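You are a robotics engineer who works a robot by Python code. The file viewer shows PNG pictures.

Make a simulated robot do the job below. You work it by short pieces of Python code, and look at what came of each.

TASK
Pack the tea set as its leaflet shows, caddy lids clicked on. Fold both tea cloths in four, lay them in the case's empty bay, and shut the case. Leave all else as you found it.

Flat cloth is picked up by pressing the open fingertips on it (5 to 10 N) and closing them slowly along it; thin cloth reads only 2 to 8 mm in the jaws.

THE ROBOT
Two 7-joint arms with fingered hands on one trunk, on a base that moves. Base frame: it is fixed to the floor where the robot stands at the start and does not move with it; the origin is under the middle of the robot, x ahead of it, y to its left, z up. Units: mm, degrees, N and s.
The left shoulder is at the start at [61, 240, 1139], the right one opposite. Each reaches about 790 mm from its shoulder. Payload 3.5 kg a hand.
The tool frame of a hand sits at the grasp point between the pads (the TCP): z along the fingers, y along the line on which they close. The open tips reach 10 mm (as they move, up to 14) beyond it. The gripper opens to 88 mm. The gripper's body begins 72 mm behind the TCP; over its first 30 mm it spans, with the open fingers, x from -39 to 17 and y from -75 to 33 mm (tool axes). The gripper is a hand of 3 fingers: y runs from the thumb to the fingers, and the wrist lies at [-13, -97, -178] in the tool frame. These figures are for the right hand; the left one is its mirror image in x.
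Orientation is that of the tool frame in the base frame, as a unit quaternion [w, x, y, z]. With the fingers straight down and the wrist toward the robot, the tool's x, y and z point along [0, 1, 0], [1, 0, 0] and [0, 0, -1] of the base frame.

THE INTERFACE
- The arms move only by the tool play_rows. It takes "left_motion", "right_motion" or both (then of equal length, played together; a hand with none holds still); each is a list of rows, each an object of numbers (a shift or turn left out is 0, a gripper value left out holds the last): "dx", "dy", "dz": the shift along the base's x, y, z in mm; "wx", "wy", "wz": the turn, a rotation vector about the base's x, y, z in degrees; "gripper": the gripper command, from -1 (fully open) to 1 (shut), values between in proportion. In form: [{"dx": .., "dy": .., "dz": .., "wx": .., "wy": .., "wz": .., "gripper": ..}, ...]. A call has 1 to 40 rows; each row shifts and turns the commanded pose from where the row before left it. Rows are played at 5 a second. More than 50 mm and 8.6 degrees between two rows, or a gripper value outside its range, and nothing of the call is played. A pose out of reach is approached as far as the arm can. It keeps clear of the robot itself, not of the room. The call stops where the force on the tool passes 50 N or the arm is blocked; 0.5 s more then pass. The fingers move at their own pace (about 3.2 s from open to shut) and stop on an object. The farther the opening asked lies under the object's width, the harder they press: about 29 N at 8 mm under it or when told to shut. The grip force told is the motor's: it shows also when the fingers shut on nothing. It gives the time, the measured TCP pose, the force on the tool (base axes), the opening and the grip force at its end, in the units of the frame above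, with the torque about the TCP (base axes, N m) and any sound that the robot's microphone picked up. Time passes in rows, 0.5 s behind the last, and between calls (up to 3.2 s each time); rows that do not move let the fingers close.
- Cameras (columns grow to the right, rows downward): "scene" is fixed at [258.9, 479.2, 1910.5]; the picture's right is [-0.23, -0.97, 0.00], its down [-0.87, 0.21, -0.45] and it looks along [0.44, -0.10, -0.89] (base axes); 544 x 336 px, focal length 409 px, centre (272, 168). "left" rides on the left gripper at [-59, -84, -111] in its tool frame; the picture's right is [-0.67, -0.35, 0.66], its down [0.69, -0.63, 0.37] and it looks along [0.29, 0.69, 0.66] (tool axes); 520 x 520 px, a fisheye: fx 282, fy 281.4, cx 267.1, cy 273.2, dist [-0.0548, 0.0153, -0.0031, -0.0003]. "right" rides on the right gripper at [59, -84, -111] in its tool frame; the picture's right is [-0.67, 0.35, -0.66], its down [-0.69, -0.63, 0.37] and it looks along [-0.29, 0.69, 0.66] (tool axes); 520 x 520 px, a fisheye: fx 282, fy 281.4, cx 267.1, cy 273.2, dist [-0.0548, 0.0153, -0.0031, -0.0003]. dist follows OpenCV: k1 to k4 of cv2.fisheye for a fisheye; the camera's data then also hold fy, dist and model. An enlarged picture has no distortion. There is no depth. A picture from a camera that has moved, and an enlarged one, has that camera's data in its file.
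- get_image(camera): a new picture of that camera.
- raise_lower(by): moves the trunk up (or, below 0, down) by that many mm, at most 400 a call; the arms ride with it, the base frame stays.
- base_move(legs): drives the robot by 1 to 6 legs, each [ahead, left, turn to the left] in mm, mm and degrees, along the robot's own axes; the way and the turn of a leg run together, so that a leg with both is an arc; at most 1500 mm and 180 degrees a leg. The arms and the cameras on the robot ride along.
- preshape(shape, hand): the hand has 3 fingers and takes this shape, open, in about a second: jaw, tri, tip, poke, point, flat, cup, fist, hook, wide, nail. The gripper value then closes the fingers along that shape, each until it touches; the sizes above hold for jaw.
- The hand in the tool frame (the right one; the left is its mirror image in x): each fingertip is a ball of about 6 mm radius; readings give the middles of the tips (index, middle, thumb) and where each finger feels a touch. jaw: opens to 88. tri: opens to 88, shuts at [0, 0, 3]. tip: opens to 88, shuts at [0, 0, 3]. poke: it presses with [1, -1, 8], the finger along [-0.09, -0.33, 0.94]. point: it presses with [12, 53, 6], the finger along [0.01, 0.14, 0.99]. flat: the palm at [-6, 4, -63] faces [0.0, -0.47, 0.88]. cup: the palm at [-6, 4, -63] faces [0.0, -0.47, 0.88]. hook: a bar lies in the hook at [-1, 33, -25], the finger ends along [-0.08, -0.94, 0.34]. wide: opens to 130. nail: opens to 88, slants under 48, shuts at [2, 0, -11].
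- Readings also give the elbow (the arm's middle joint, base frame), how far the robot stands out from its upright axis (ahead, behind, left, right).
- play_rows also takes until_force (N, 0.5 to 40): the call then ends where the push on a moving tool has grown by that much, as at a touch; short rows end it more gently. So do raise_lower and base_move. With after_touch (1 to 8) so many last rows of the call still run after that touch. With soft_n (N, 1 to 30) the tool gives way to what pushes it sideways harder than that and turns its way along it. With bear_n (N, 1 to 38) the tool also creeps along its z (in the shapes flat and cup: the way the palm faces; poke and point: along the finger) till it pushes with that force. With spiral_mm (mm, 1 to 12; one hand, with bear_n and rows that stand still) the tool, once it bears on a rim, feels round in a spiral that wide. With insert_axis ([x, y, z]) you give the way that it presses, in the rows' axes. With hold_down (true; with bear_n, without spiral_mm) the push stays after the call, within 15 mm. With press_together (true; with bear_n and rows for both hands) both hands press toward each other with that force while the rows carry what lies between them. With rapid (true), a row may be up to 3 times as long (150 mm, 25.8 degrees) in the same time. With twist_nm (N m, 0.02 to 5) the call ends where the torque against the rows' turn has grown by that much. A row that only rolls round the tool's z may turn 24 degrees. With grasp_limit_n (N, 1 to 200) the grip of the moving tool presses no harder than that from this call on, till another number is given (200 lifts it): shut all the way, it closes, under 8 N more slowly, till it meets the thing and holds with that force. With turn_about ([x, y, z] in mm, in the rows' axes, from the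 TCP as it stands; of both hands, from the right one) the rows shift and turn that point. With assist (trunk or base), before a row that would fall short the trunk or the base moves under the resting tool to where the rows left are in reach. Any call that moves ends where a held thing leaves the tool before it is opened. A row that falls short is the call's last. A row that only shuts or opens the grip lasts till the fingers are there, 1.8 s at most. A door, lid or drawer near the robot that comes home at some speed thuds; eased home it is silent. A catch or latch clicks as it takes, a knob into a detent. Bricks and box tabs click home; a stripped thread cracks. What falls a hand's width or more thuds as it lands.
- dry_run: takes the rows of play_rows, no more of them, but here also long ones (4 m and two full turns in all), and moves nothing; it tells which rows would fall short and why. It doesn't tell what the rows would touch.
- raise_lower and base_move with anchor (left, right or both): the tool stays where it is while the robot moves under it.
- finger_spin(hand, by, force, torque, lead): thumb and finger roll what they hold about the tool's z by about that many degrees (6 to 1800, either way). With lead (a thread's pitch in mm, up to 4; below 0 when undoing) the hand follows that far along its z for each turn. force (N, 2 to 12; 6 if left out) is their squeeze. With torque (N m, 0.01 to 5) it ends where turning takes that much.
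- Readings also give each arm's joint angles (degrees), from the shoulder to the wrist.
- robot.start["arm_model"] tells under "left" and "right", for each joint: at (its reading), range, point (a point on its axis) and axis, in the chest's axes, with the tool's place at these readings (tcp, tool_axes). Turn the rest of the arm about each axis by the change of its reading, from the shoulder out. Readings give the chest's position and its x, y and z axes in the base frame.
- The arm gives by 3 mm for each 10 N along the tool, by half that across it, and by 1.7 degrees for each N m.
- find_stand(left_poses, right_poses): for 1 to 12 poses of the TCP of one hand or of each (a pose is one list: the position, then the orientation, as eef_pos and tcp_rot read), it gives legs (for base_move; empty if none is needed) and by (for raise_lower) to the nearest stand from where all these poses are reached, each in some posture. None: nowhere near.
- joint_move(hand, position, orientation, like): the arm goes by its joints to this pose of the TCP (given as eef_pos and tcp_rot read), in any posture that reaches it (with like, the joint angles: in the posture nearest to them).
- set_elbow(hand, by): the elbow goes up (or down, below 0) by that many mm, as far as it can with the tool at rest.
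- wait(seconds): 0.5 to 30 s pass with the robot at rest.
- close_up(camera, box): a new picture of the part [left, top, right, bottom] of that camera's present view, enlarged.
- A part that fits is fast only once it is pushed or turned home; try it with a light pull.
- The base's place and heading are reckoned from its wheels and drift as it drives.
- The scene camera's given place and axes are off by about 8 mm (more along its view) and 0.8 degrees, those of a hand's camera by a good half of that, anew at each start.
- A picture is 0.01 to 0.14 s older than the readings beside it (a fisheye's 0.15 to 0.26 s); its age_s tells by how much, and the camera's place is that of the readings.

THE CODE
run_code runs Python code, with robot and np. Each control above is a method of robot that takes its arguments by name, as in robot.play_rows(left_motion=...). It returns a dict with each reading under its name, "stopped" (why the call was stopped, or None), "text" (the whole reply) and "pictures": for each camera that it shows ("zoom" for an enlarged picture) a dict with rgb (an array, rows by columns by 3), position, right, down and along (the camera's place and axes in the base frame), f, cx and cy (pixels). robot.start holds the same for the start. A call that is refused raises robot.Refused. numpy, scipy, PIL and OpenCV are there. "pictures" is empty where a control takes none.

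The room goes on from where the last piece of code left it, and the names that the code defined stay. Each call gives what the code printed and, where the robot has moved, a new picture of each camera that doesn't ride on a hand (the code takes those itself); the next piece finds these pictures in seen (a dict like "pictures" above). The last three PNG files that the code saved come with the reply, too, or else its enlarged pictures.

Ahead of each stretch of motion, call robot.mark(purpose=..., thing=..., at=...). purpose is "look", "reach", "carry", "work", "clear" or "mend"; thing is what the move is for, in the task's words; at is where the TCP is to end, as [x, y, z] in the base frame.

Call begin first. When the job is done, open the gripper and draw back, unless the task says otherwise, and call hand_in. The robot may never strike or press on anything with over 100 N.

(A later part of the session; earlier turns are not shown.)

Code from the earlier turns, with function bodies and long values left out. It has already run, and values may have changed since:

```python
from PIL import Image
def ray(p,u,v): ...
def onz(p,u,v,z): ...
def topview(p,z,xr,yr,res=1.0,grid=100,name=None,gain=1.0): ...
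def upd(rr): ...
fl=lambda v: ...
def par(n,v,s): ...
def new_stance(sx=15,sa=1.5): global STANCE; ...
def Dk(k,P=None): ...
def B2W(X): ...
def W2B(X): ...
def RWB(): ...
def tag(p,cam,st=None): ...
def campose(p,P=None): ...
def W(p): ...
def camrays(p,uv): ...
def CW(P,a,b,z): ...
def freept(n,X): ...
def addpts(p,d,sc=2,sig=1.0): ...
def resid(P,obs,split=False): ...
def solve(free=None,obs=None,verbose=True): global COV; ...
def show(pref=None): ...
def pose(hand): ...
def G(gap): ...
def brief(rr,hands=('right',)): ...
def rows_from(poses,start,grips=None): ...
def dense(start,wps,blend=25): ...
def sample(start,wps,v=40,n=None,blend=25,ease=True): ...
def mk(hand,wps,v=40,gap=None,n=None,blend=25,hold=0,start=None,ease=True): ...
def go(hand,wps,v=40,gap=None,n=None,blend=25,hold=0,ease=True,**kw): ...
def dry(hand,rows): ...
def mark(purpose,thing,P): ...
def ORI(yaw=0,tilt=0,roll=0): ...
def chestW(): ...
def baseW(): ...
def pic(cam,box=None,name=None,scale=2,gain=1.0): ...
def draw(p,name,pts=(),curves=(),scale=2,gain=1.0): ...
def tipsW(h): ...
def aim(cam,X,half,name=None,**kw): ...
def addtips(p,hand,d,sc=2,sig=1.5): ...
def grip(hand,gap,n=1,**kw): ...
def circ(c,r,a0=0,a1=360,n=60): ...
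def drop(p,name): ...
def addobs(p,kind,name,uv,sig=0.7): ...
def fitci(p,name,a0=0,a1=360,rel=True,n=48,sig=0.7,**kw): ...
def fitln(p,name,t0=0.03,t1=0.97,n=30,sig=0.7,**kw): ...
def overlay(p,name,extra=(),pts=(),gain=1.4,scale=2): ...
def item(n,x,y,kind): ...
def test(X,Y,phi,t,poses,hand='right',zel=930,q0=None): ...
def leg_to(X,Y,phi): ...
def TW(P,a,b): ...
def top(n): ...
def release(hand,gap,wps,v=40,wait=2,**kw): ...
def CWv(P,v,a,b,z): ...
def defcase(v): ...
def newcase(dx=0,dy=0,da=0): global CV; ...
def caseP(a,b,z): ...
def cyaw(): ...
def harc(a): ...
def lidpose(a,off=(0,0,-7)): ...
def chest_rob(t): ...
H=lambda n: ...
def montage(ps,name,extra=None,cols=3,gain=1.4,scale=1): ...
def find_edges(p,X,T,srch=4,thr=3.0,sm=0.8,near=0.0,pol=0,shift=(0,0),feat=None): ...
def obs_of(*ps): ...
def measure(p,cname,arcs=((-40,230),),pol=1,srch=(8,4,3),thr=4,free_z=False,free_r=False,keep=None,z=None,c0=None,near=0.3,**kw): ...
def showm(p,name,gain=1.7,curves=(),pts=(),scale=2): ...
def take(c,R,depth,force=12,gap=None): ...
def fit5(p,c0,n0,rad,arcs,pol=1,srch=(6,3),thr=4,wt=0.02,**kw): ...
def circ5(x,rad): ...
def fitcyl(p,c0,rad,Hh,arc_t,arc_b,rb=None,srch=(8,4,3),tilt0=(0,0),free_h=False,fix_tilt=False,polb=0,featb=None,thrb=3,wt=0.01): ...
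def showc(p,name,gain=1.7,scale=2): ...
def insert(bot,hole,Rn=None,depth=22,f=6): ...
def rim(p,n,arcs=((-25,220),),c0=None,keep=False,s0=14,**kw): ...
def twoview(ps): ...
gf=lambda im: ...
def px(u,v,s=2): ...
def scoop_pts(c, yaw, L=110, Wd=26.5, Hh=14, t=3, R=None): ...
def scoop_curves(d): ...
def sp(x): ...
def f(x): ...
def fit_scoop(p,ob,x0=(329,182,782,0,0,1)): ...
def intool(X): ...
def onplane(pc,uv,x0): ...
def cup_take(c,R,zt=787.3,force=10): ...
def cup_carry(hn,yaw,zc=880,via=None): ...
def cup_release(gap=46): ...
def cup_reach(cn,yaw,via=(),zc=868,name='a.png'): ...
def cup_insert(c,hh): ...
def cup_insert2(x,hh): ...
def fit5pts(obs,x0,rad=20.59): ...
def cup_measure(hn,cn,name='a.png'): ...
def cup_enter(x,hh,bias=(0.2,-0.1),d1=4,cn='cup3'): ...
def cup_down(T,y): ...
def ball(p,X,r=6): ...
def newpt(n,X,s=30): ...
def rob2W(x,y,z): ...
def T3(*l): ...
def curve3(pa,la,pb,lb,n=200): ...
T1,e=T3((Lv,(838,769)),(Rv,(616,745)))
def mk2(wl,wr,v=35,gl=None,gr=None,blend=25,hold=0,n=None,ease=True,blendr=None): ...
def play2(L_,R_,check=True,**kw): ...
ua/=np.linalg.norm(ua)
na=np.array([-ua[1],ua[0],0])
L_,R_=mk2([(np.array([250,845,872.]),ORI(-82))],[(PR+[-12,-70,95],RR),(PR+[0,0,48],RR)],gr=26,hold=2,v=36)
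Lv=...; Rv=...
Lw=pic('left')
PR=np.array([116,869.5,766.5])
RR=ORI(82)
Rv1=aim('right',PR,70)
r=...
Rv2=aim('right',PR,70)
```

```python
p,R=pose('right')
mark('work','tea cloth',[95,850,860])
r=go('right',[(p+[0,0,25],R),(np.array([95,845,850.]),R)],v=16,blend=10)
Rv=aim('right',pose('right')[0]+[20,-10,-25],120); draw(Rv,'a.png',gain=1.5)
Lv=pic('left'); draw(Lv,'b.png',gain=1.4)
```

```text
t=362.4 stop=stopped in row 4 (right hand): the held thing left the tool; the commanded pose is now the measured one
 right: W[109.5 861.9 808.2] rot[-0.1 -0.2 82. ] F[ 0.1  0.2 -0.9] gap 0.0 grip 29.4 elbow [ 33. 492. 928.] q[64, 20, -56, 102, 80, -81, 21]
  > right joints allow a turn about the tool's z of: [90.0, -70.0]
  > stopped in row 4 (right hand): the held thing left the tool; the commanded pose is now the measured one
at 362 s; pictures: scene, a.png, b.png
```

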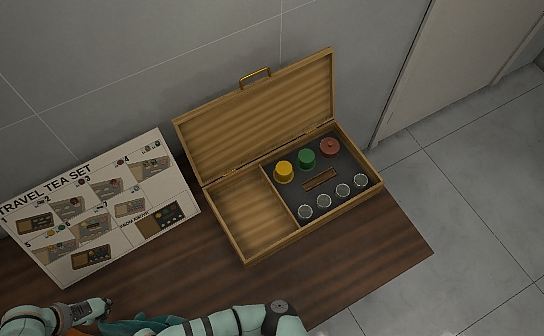

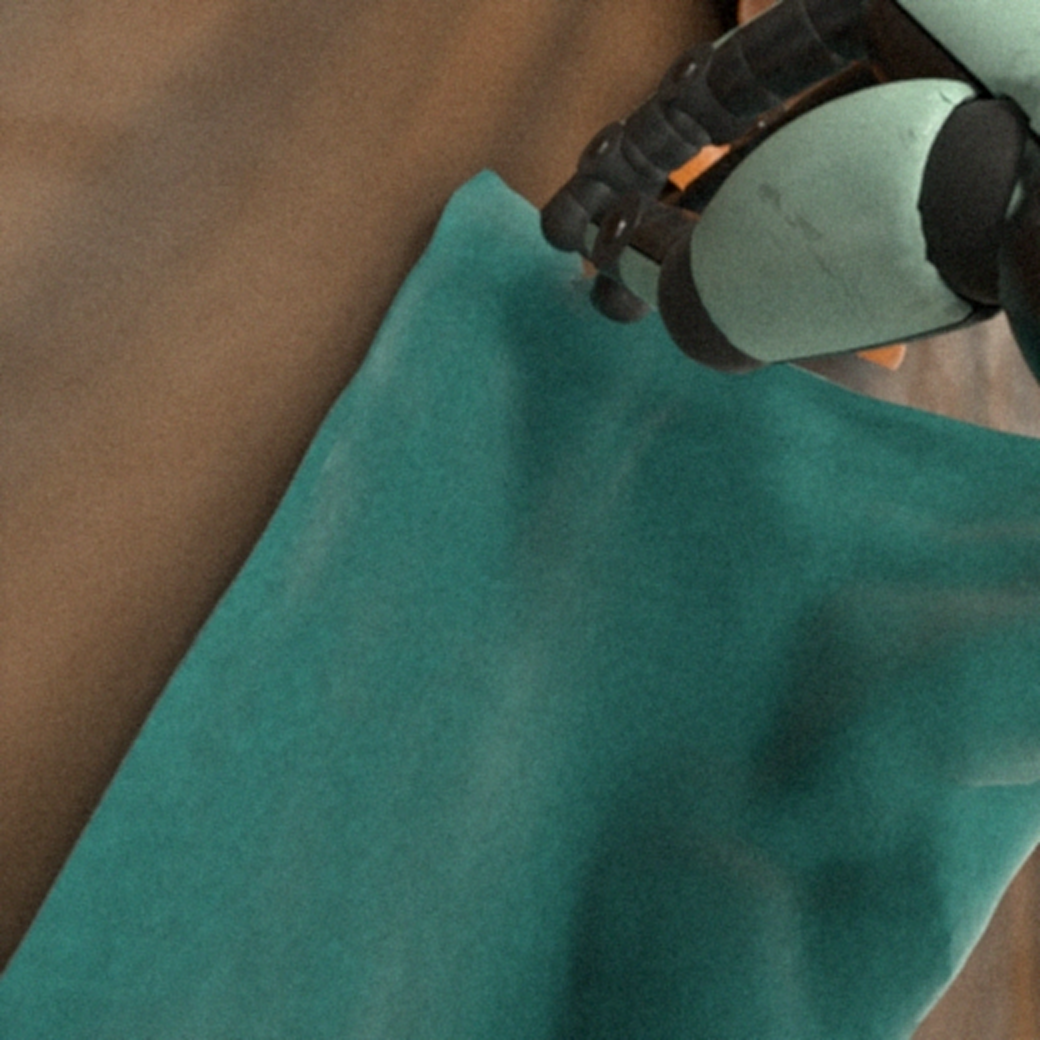

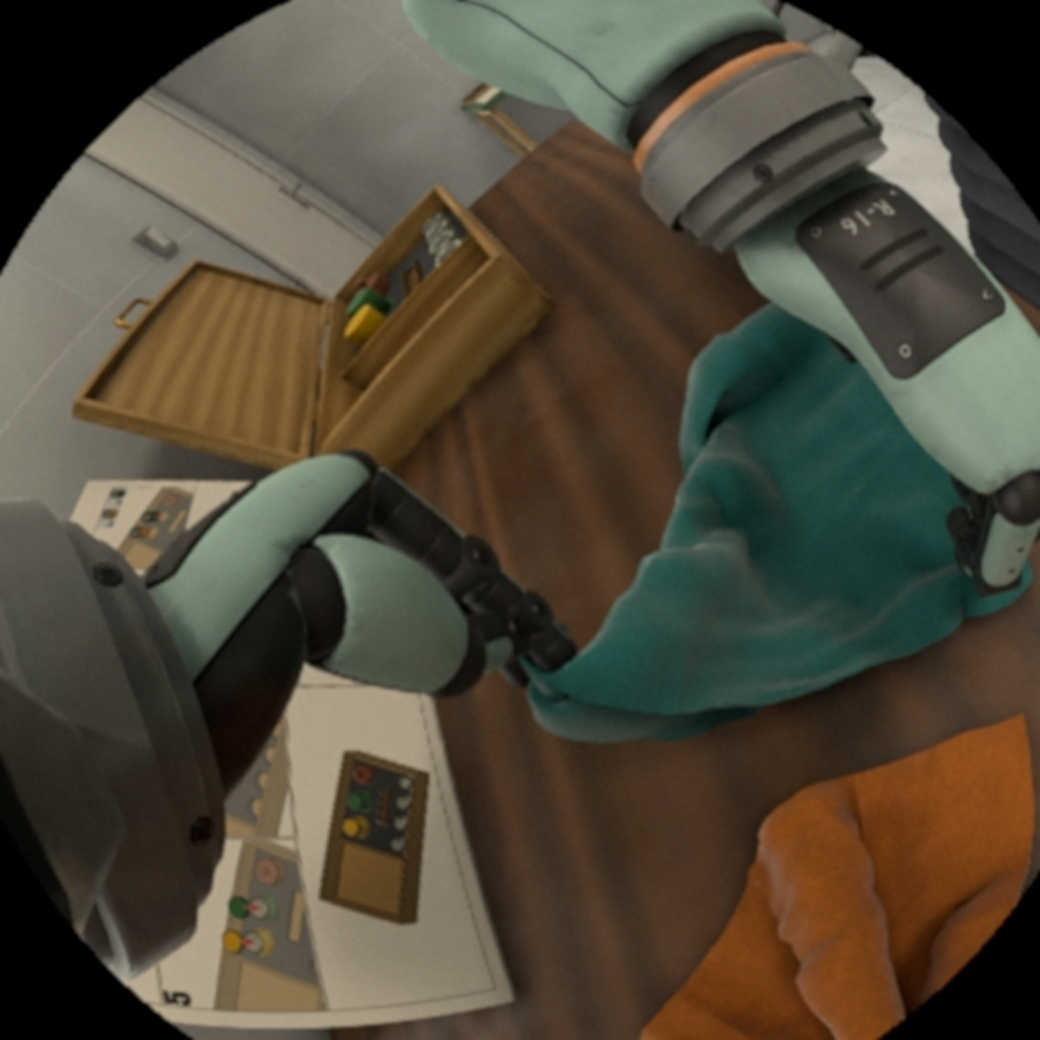

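```python
Rv=aim('right',[115,865,768],70); draw(Rv,'a.png',gain=1.5)
Lv=aim('left',[120,870,768],50); draw(Lv,'b.png',gain=1.5)
```

```text
at 362 s; pictures: a.png, b.png
```

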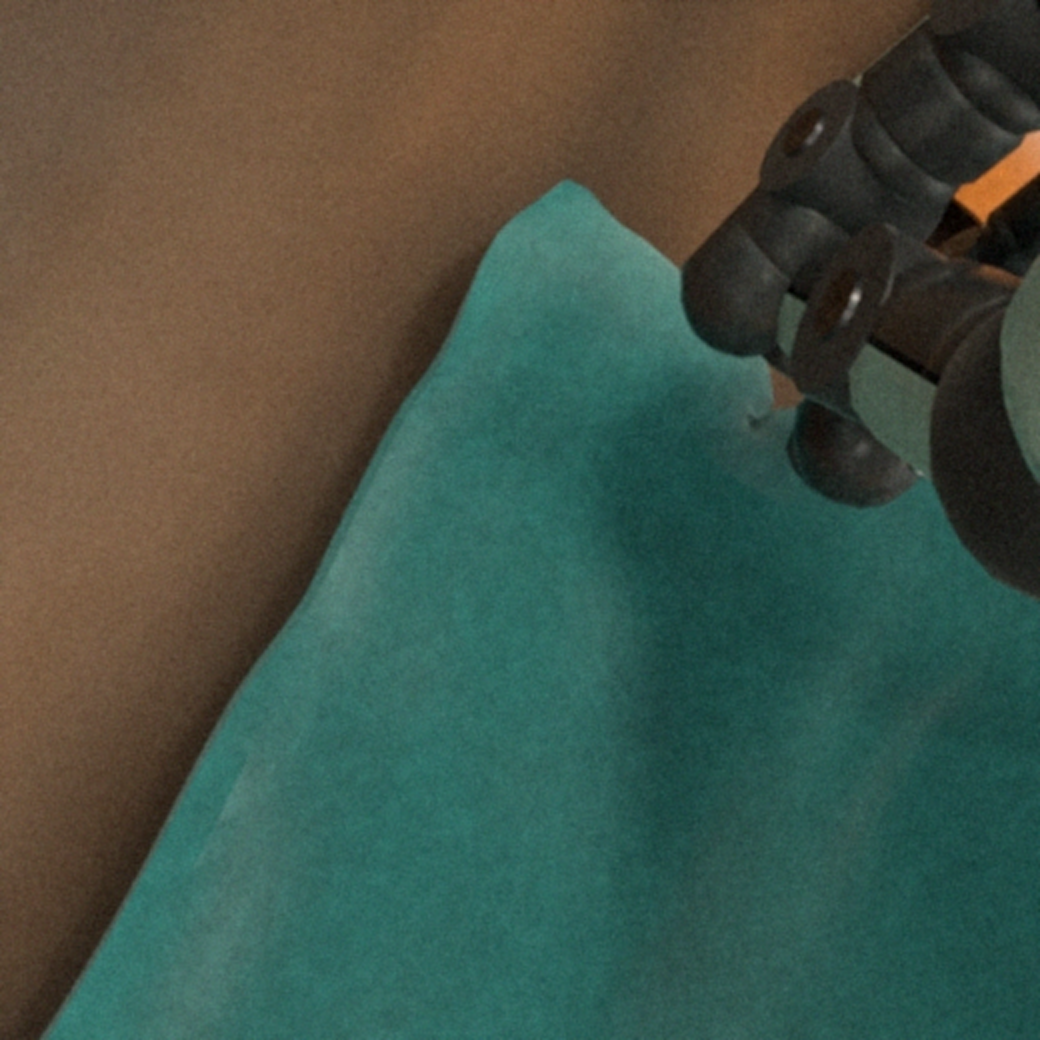

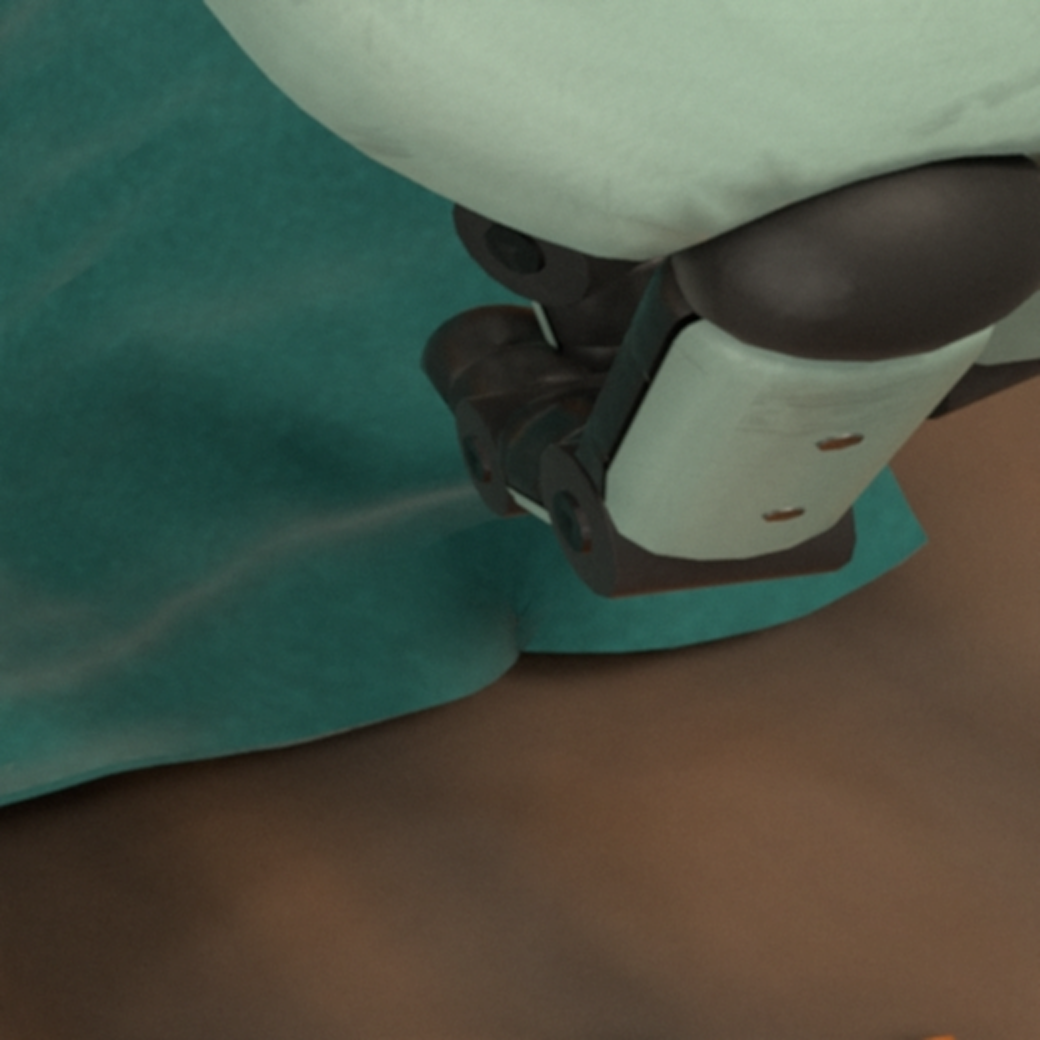

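```python
T1,e=T3((Rv,(567,179)),(Lv,(928,543))); print(T1,e)
K,e=T3((Rv,(772,412)),(Lv,(520,653))); print('kink',K,e)
eb=[onz(W(Rv),*px(*uv),764) for uv in [(497,235),(440,350),(380,445),(300,605),(230,700)]]; print(np.round(eb,1))
def pinch(hand,P,R,gap,bear=7,via=(),zt=769.5,v=22):
    go(hand,list(via)+[(np.r_[P[:2],zt+16],R),(np.r_[P[:2],zt+5],R)],v=v,gap=gap,blend=8,hold=2)
    go(hand,[(np.r_[P[:2],zt-4],R)],v=3,until_force=5,ease=False)
def close_slow(hand,gap,bear=7,step=6):
    gs=list(np.arange(gap-step,0,-step))
    rows=[{},{}]+[dict(gripper=G(g)) for g in gs]+[dict(gripper=1),{}]
    return brief(robot.play_rows(**{hand+'_motion':rows},bear_n=bear),(hand,))
```

```text
[102.  889.3 770.7] [0.3, 0.3]
kink [135.8 881.6 769.7] [0.6, 0.6]
[[ 99.9 883.  764. ]
 [ 99.7 868.4 764. ]
 [ 98.4 856.6 764. ]
 [ 98.2 840.1 764. ]
 [ 96.3 830.3 764. ]]
at 362 s; pictures: none, as the robot has not moved
```

```python
PR=np.array([112.5,854.5,769.5]); RR=ORI(84,3)
mark('mend','tea cloth',PR)
rows=[dict(gripper=G(42))]+[{}]*2; 
p,R=pose('right')
r=go('right',[(PR+[0,0,22],RR),(PR+[0,0,5],RR)],n=8,gap=42,blend=8)
r=go('right',[(PR-[0,0,4],RR)],v=3,until_force=5,ease=False)
Rv1=aim('right',PR,80); draw(Rv1,'b.png',gain=1.5)
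r=close_slow('right',42)
Rv2=aim('right',PR,80); draw(Rv2,'a.png',gain=1.5)
```

```text
t=364.4 stop=None
 right: W[112.8 854.7 774.4] rot[-0.1 -2.9 83.8] F[-1.1  0.5 -0.6] gap 42.4 grip 0.1 elbow [ 15. 480. 906.] q[58, 21, -56, 99, 78, -74, 11]
  > right joints allow a turn about the tool's z of: [90.0, -60.0]
t=365.6 stop=stopped in row 3 (right hand): the force on the tool changed by as much as was asked; the commanded pose now lies on the row's line, as far along as the tool got
 right: W[113.1 854.4 771.3] rot[-0.  -2.8 83.8] F[-0.8  0.6  0.4] gap 42.8 grip 0.0 elbow [ 14. 481. 905.] q[58, 21, -56, 99, 77, -74, 11]
  > right joints allow a turn about the tool's z of: [90.0, -50.0]
  > stopped in row 3 (right hand): the force on the tool changed by as much as was asked; the commanded pose now lies on the row's line, as far along as the tool got
t=370.4 stop=None
 right: W[111.9 855.4 768.2] rot[ 0.  -3.2 83.8] F[-2.1 -0.   7.7] gap 5.6 grip 28.9 elbow [ 12. 480. 903.] q[58, 20, -56, 99, 77, -73, 10]
  > left_mean force: [0.99, 0.89, -0.93]
  > right_mean force: [-0.72, 0.57, 6.31]
  > right joints allow a turn about the tool's z of: [90.0, -50.0]
at 371 s; pictures: scene, b.png, a.png
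```

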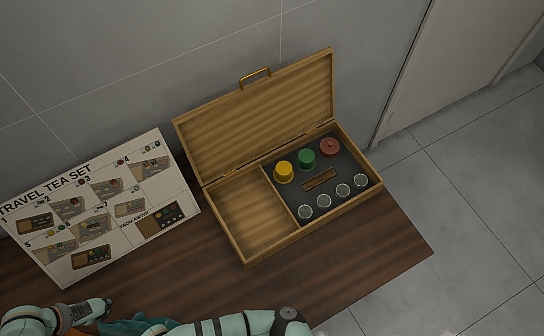

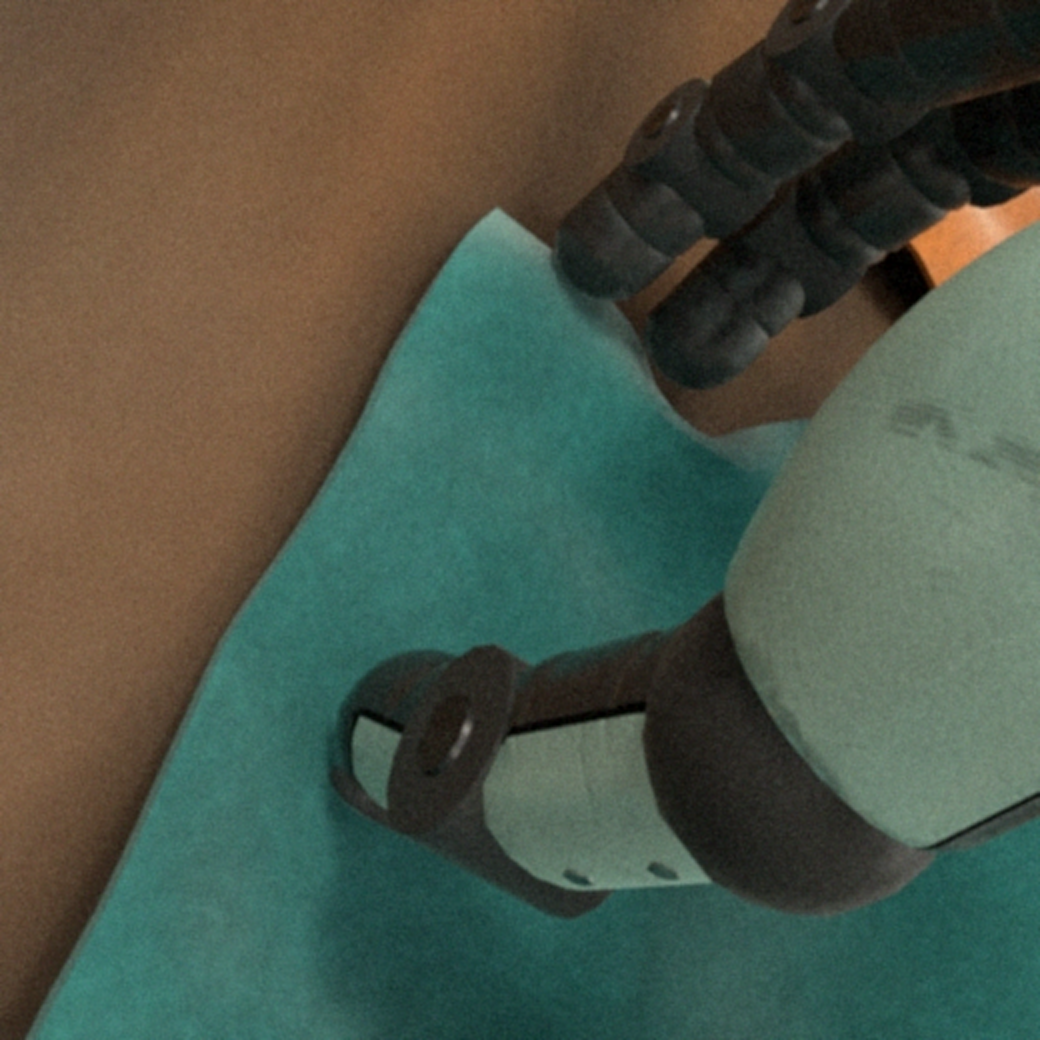

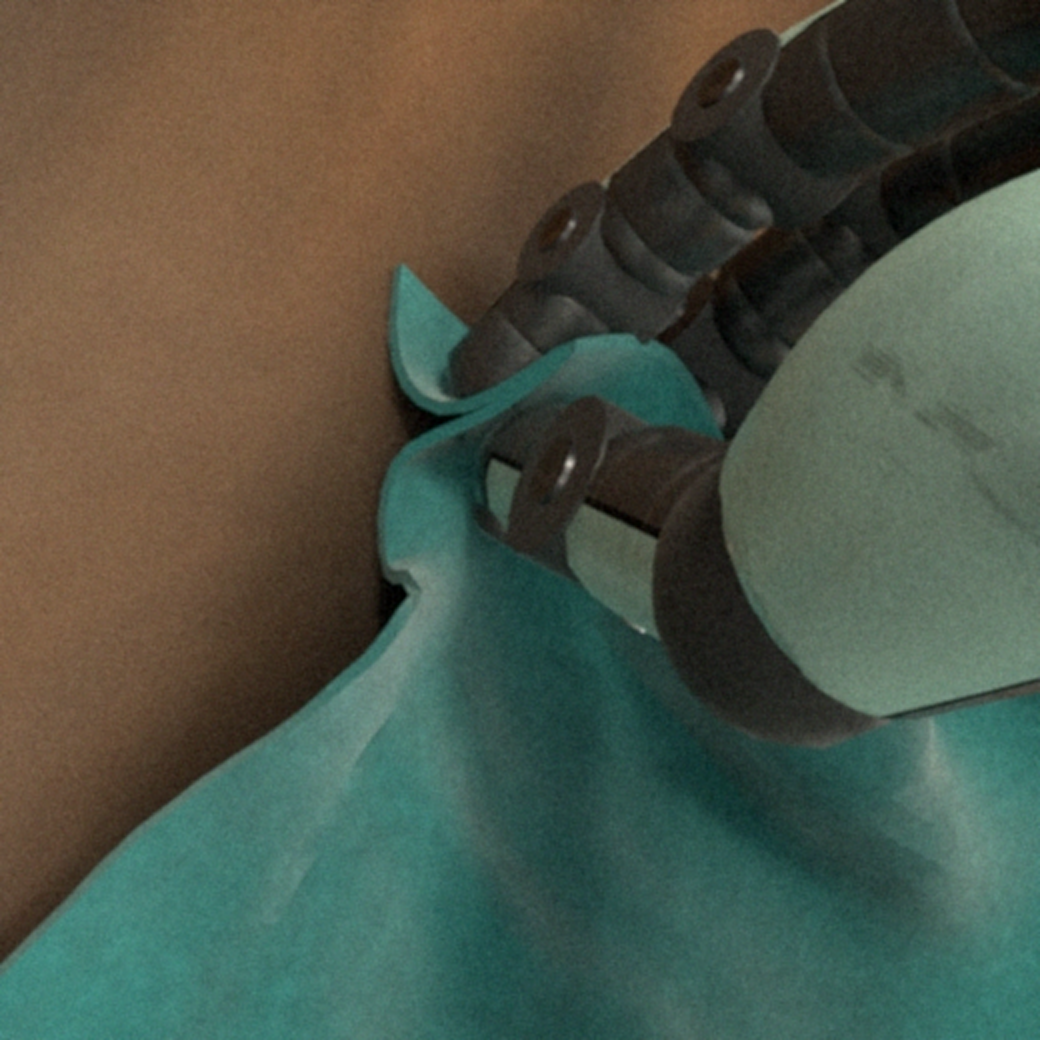

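```python
pr,Rr=pose('right'); pl,Rl=pose('left')
RL=ORI(-82); RR=ORI(84)
mark('work','tea cloth',[90,835,1040])
L_,R_=mk2([(np.array([262,842,885.]),RL),(np.array([272,838,915.]),RL),(np.array([275,835,1040.]),RL)],[(pr+[-2,-2,45],Rr),(np.array([92,838,905.]),RR),(np.array([90,835,1040.]),RR)],v=22,blend=20)
r=play2(L_,R_)
Rv=pic('right'); draw(Rv,'a.png',gain=1.5); Lv=pic('left'); draw(Lv,'b.png',gain=1.4)
Sv=pic('scene',[20,200,240,336]); draw(Sv,'c.png',gain=1.4)
```

```text
t=373.9 stop=None
 left: W[ 275.6  835.  1039.7] rot[  0.1  -0.1 -81.7] F[ 0.2  0.9 -2.1] gap 0.0 grip 28.9 elbow [  74. 1108. 1104.] q[89, 46, -43, 78, 132, -100, 0]
 right: W[  90.8  834.7 1036.1] rot[ 0.3  0.1 83.8] F[-0.2  0.1 -1.4] gap 2.2 grip 28.9 elbow [  88.  477. 1094.] q[93, 32, -46, 110, 115, -94, 40]
  > left joints allow a turn about the tool's z of: [40.0, -160.0]
  > right joints allow a turn about the tool's z of: [130.0, -70.0]
at 376 s; pictures: scene, a.png, b.png, c.png
```

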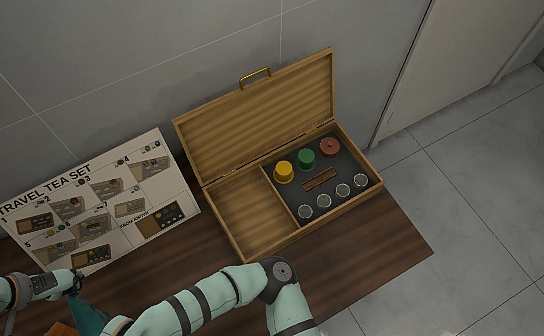

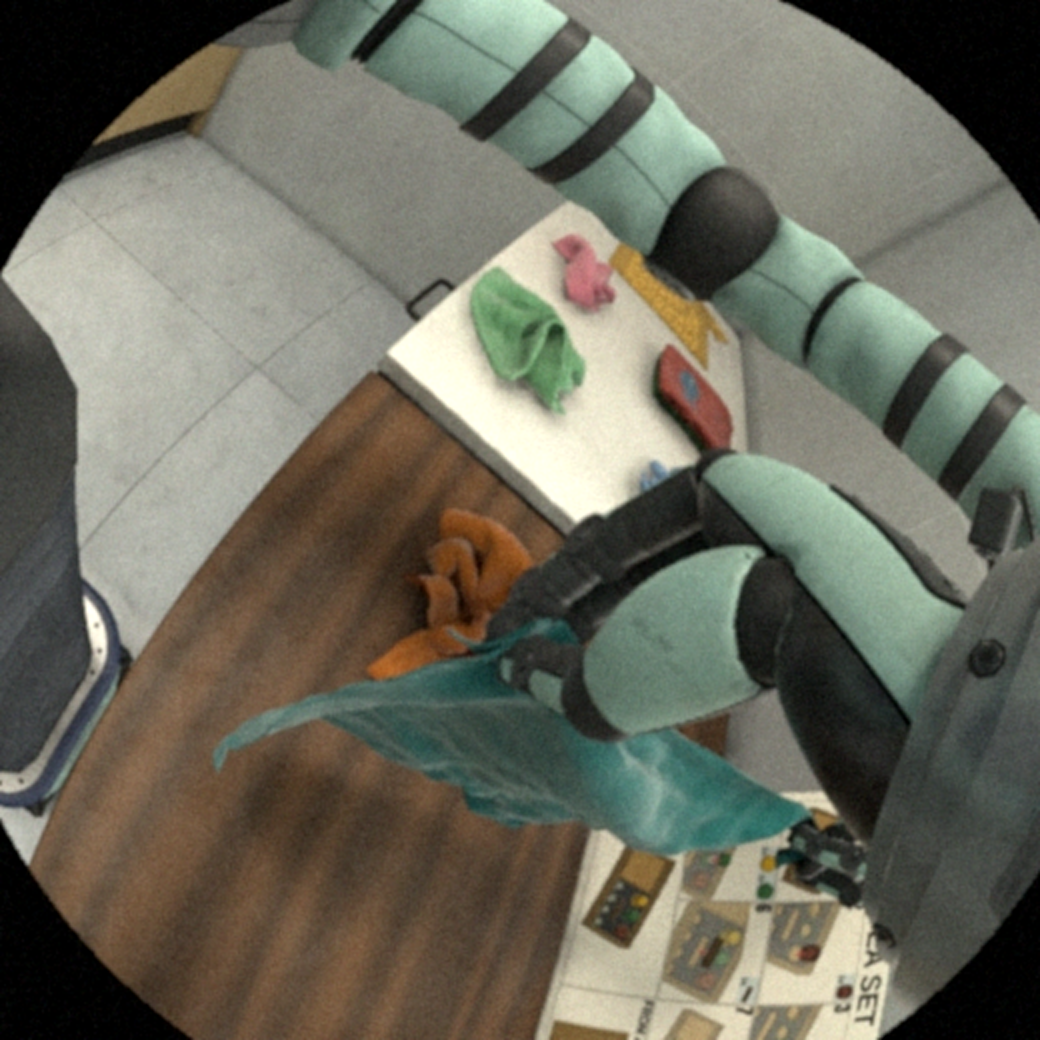

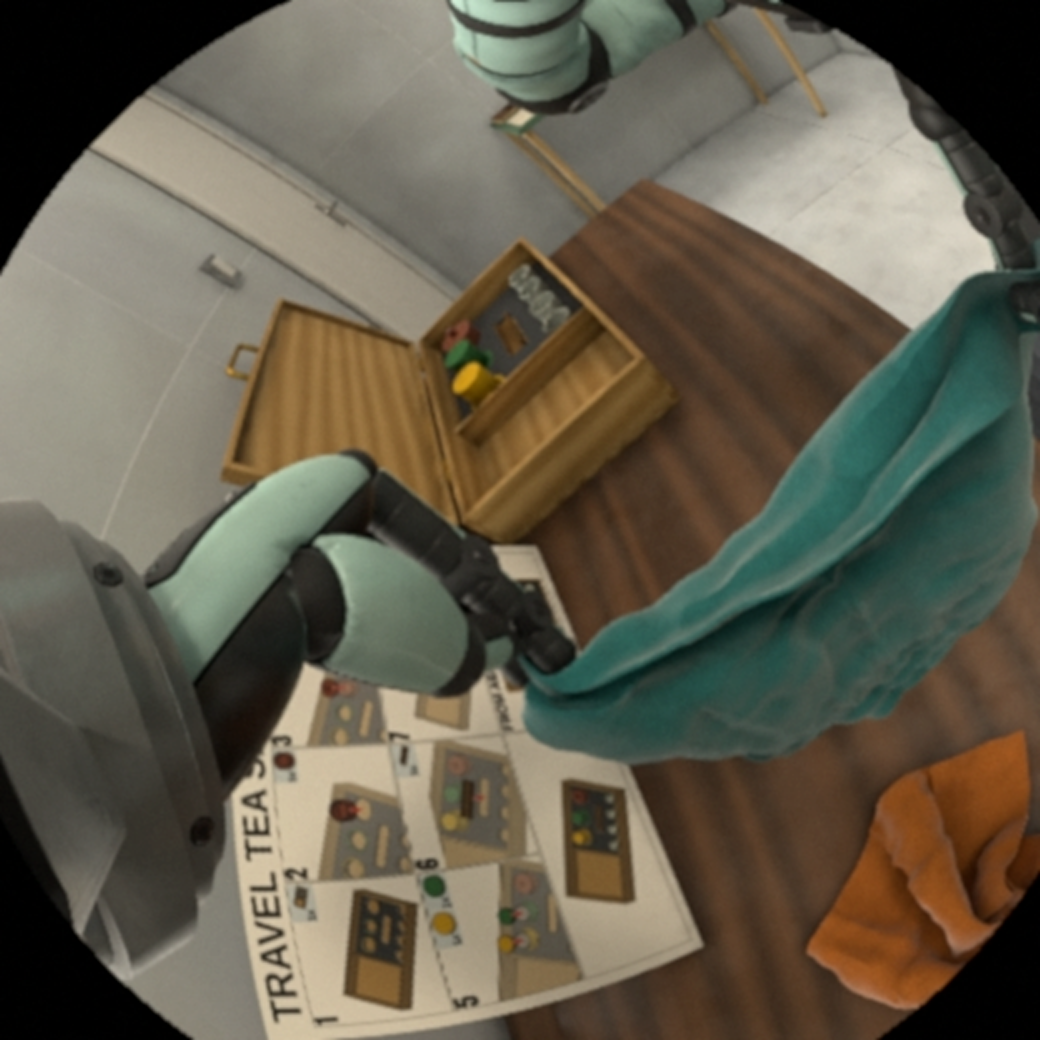

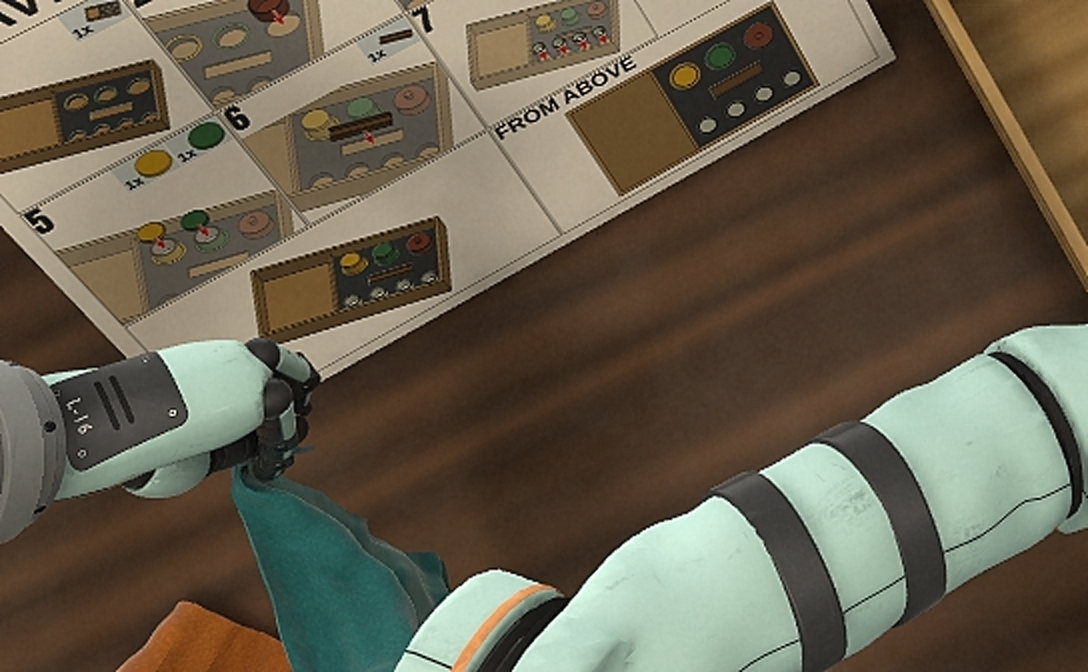

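```python
Rv1=pic('right',[90,270,300,480]); draw(Rv1,'a.png',gain=1.6)
Lv1=pic('left',[300,180,520,400]); draw(Lv1,'b.png',gain=1.5)
Rv2=pic('right',[290,330,450,490]); draw(Rv2,'c.png',gain=1.6)
```

```text
at 376 s; pictures: a.png, b.png, c.png
```

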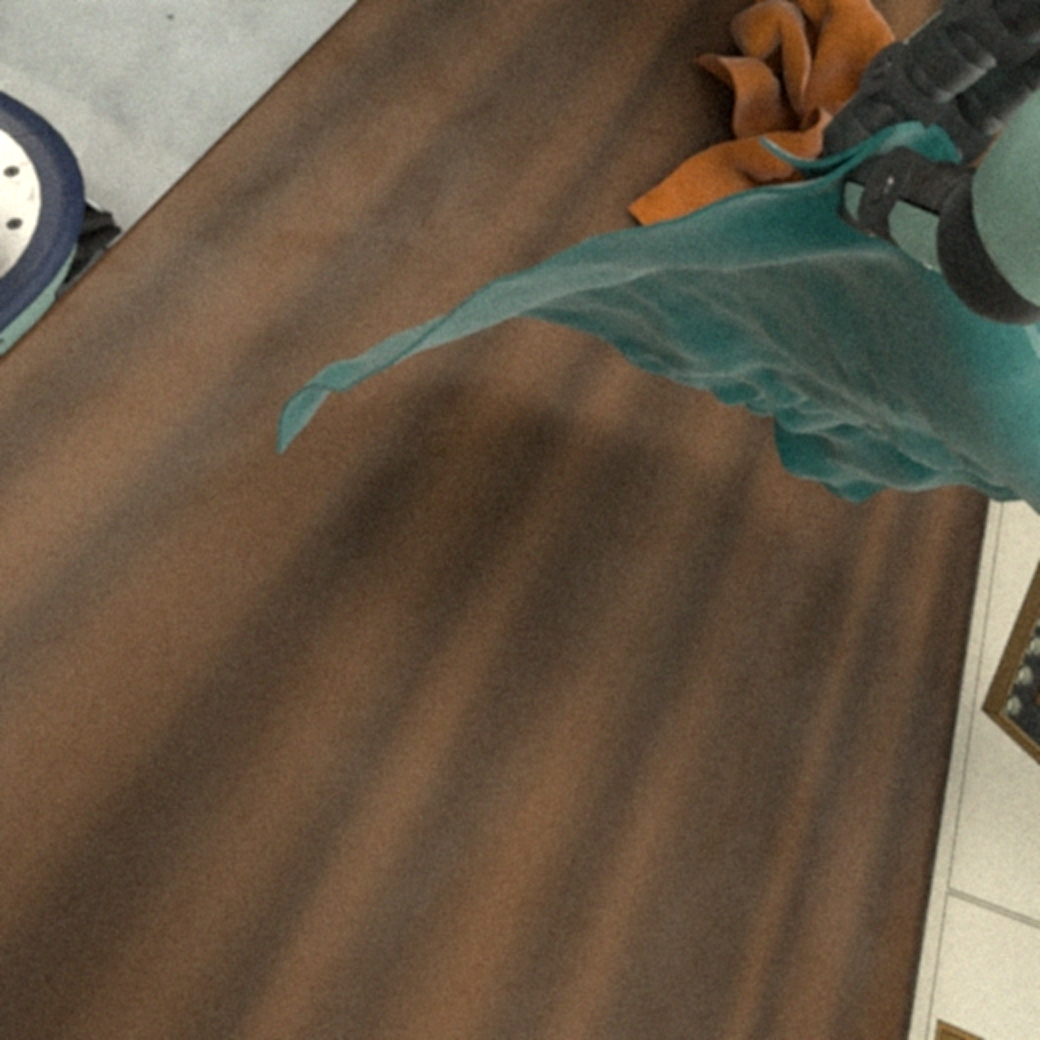

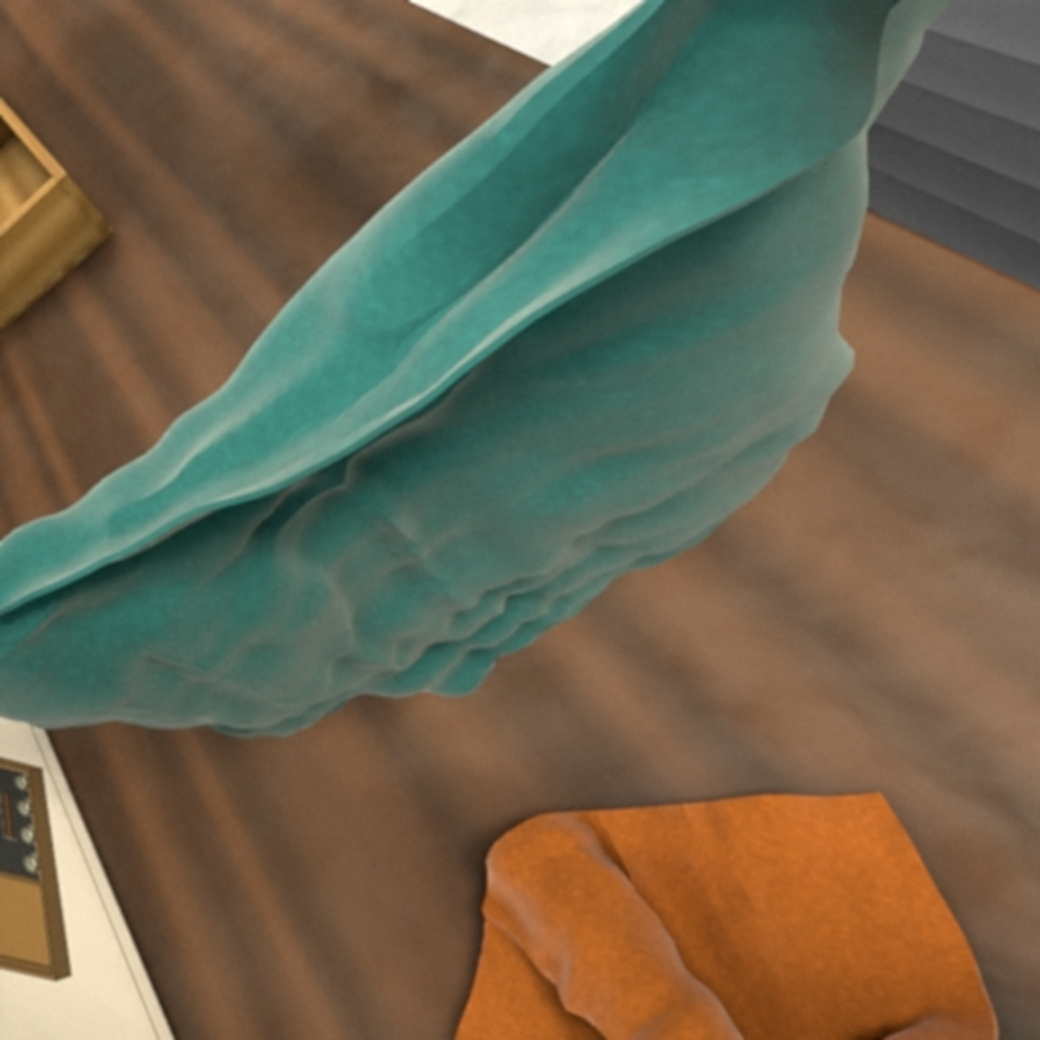

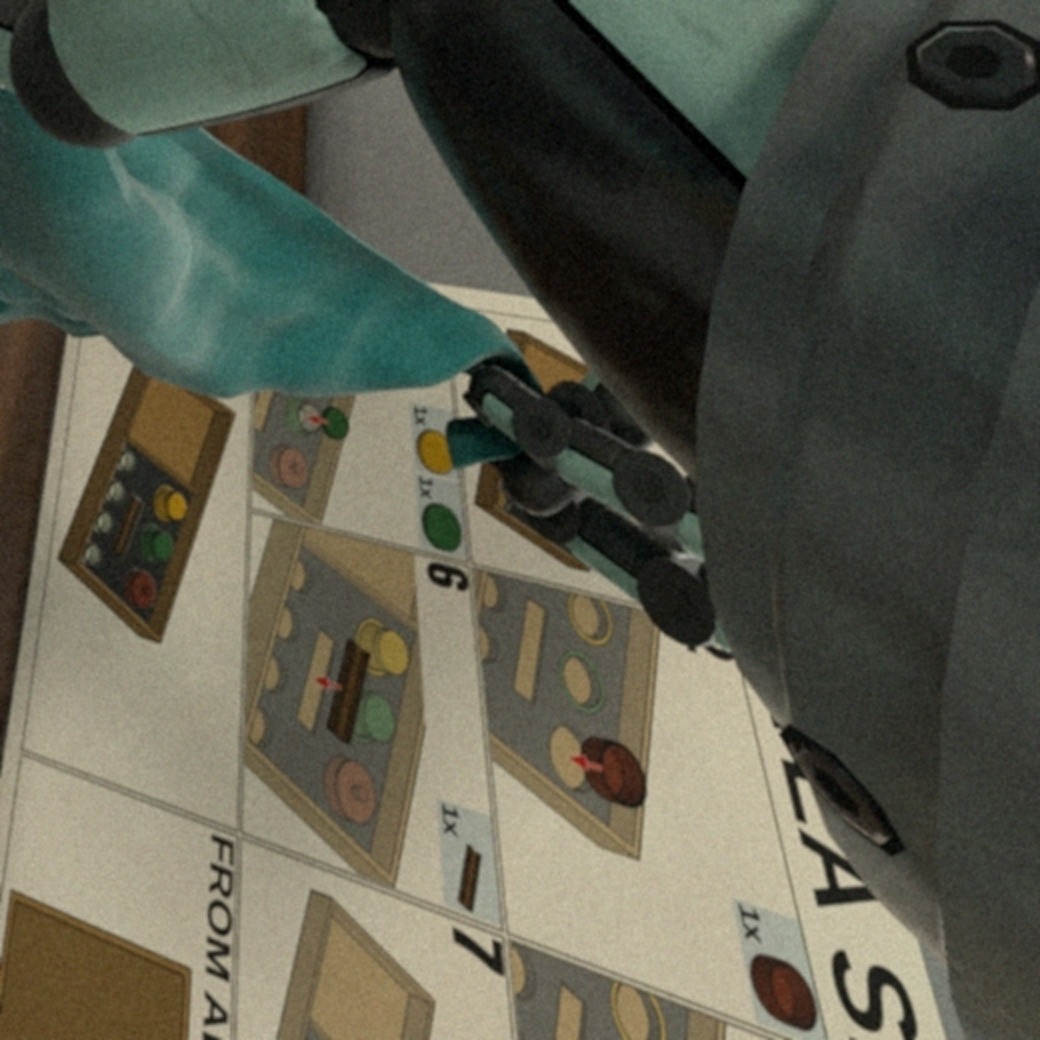

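```python
eb=curve3(Rv1,[(330,392),(420,350),(530,318),(600,338),(640,368),(710,392),(770,418),(780,465),(860,502)],Lv1,[(838,330),(855,360),(815,430),(790,452),(745,505),(700,540),(620,578),(560,625),(495,660),(485,685),(465,698),(420,692),(350,700),(290,737),(215,733)])
def onY(p,uv,Y):
    o,d=ray(W(p),*px(*uv)); return (o+d*(Y-o[1])/d[1]).round(1)
print([onY(Rv1,(279,456),y) for y in (790,800,810,820)])
print('top edge',[onY(Lv1,uv,850).tolist() for uv in [(0,615),(200,520),(400,420),(540,320),(700,228),(860,135)]])
et=curve3(Rv2,[(200,128),(300,195),(400,268),(470,308)],Lv1,[(0,615),(100,570),(200,520),(280,490),(400,420),(460,378),(540,320),(700,228),(860,135)])
print(T3((Rv2,(452,468)),(Sv,(312,447))), pose('left')[0])
```

```text
(330, 392) [ 83.2 821.4 658.3] 0.3
(420, 350) [ 91.3 836.  747.9] 0.1
(530, 318) [106.  848.2 816.4] 0.2
(600, 338) [131.9 853.5 819.6] 0.0
(640, 368) [154.6 853.8 811.9] 0.1
(710, 392) [186.1 859.1 812.8] 0.2
(770, 418) [217.1 862.6 812. ] 0.6
(780, 465) [237.8 852.4 798.5] 0.4
(860, 502) [277.  853.1 808.6] 0.1
[array([ 77.3, 790. , 698.1]), array([ 94.4, 800. , 549.8]), array([111.4, 810. , 401.5]), array([128.4, 820. , 253.2])]
top edge [[268.4, 850.0, 1027.2], [223.7, 850.0, 1015.7], [183.7, 850.0, 1007.5], [158.0, 850.0, 1012.8], [133.7, 850.0, 1011.1], [112.5, 850.0, 1009.8]]
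(200, 128) [ 170.7  856.9 1025.8] 0.1
(300, 195) [ 205.3  858.8 1027.5] 0.1
(400, 268) [ 237.9  856.4 1033. ] 0.2
(470, 308) [ 259.2  856.2 1038.4] 0.1
(array([ 276.7,  828.3, 1023.2]), [0.9, 0.9]) [ 275.55619623  835.04151925 1039.7       ]
at 376 s; pictures: none, as the robot has not moved
```

```python
XR,XL=72,275
path=[(848,1005),(835,975),(700,850),(645,800),(608,792)]
wl=[(np.array([XL,y,z+0.]),ORI(-78)) for y,z in path]; wr=[(np.array([XR,y,z-4.]),ORI(84)) for y,z in path]
L_,R_=mk2(wl,wr,v=18,blend=15); print(len(L_))
mark('work','tea cloth',[XR,608,788])
r=play2(L_,R_)
if r:
    Rv=pic('right'); draw(Rv,'a.png',gain=1.5); Lv=pic('left'); draw(Lv,'b.png',gain=1.4)
```

```text
22
t=381.6 stop=None
 left: W[274.8 608.  792.7] rot[  0.    0.1 -78.3] F[-0.1  0.2 -0.1] gap 0.0 grip 29.1 elbow [ 63. 911. 995.] q[81, 4, -52, 44, 94, -67, -16]
 right: W[ 72.  607.5 787.8] rot[-0.1  0.2 84.4] F[-0.6 -0.5 -1.6] gap 2.2 grip 29.0 elbow [-100.  281.  952.] q[35, 60, -37, 126, 99, -74, -8]
  > left joints allow a turn about the tool's z of: [10.0, -100.0]
  > right joints allow a turn about the tool's z of: [130.0, -240.0]
at 382 s; pictures: scene, a.png, b.png
```

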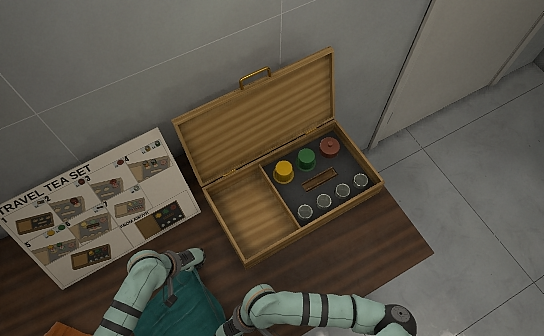

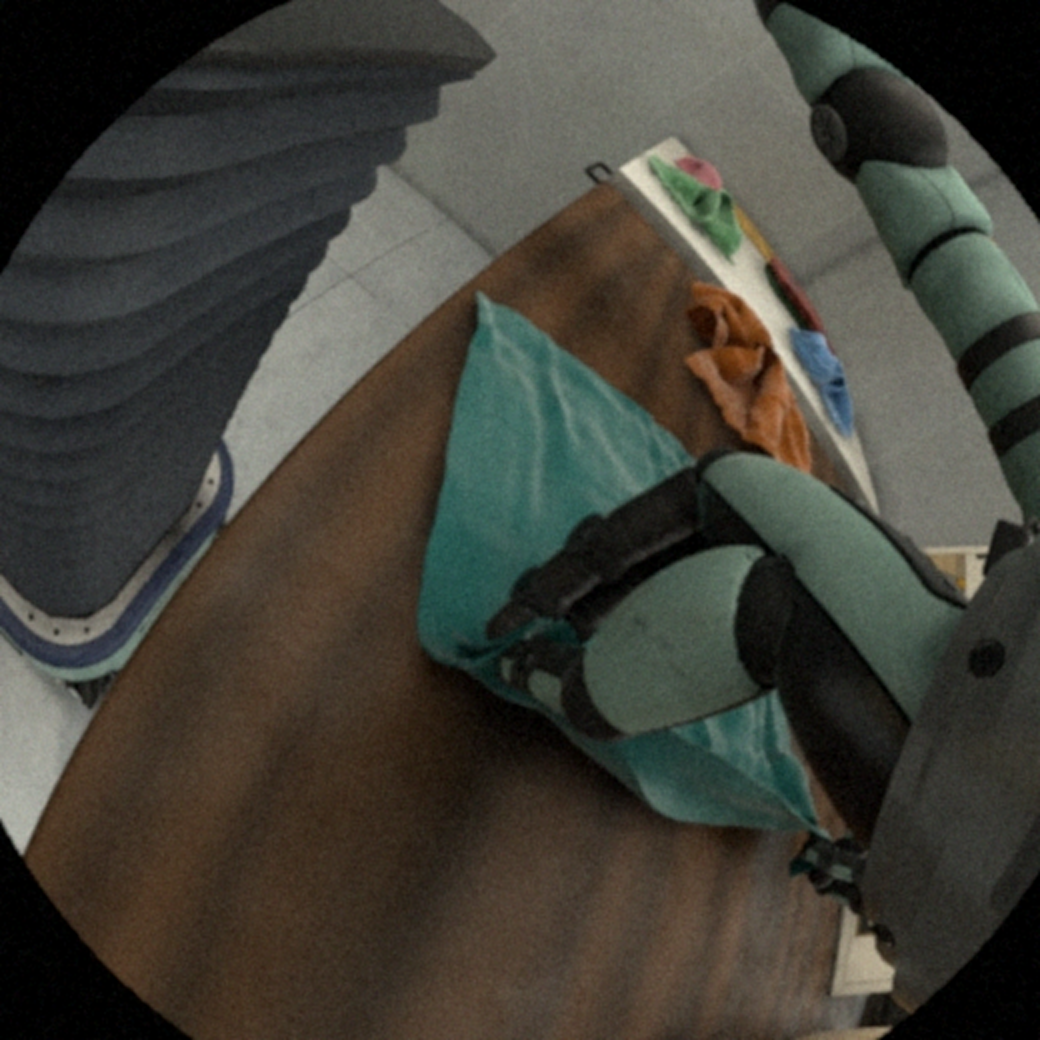

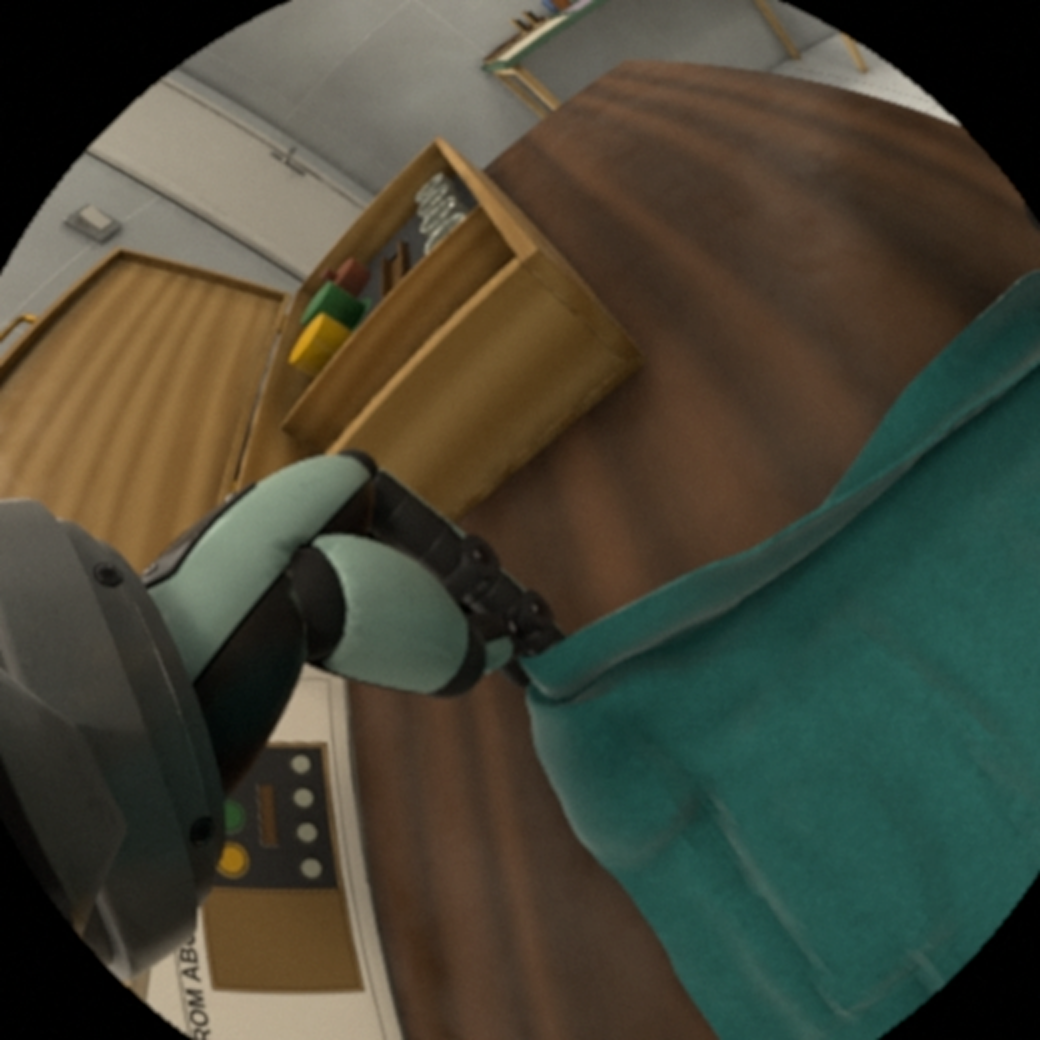

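```python
Rz1=aim('right',[150,780,762],110); Sz1=pic('scene',[80,250,240,336])
def plan(ps,z=763,xr=(0,380),yr=(560,940),res=0.75,name='a.png',gain=1.5,grid=50):
    ims=[topview(W(p_),z,xr,yr,res,grid,None,gain) for p_ in ps]; Image.fromarray(np.hstack(ims)).save(name)
plan([Rz1,Sz1],name='a.png'); plan([Rv,Lv],name='b.png'); draw(Rz1,'c.png',gain=1.5)
```

```text
at 382 s; pictures: a.png, b.png, c.png
```

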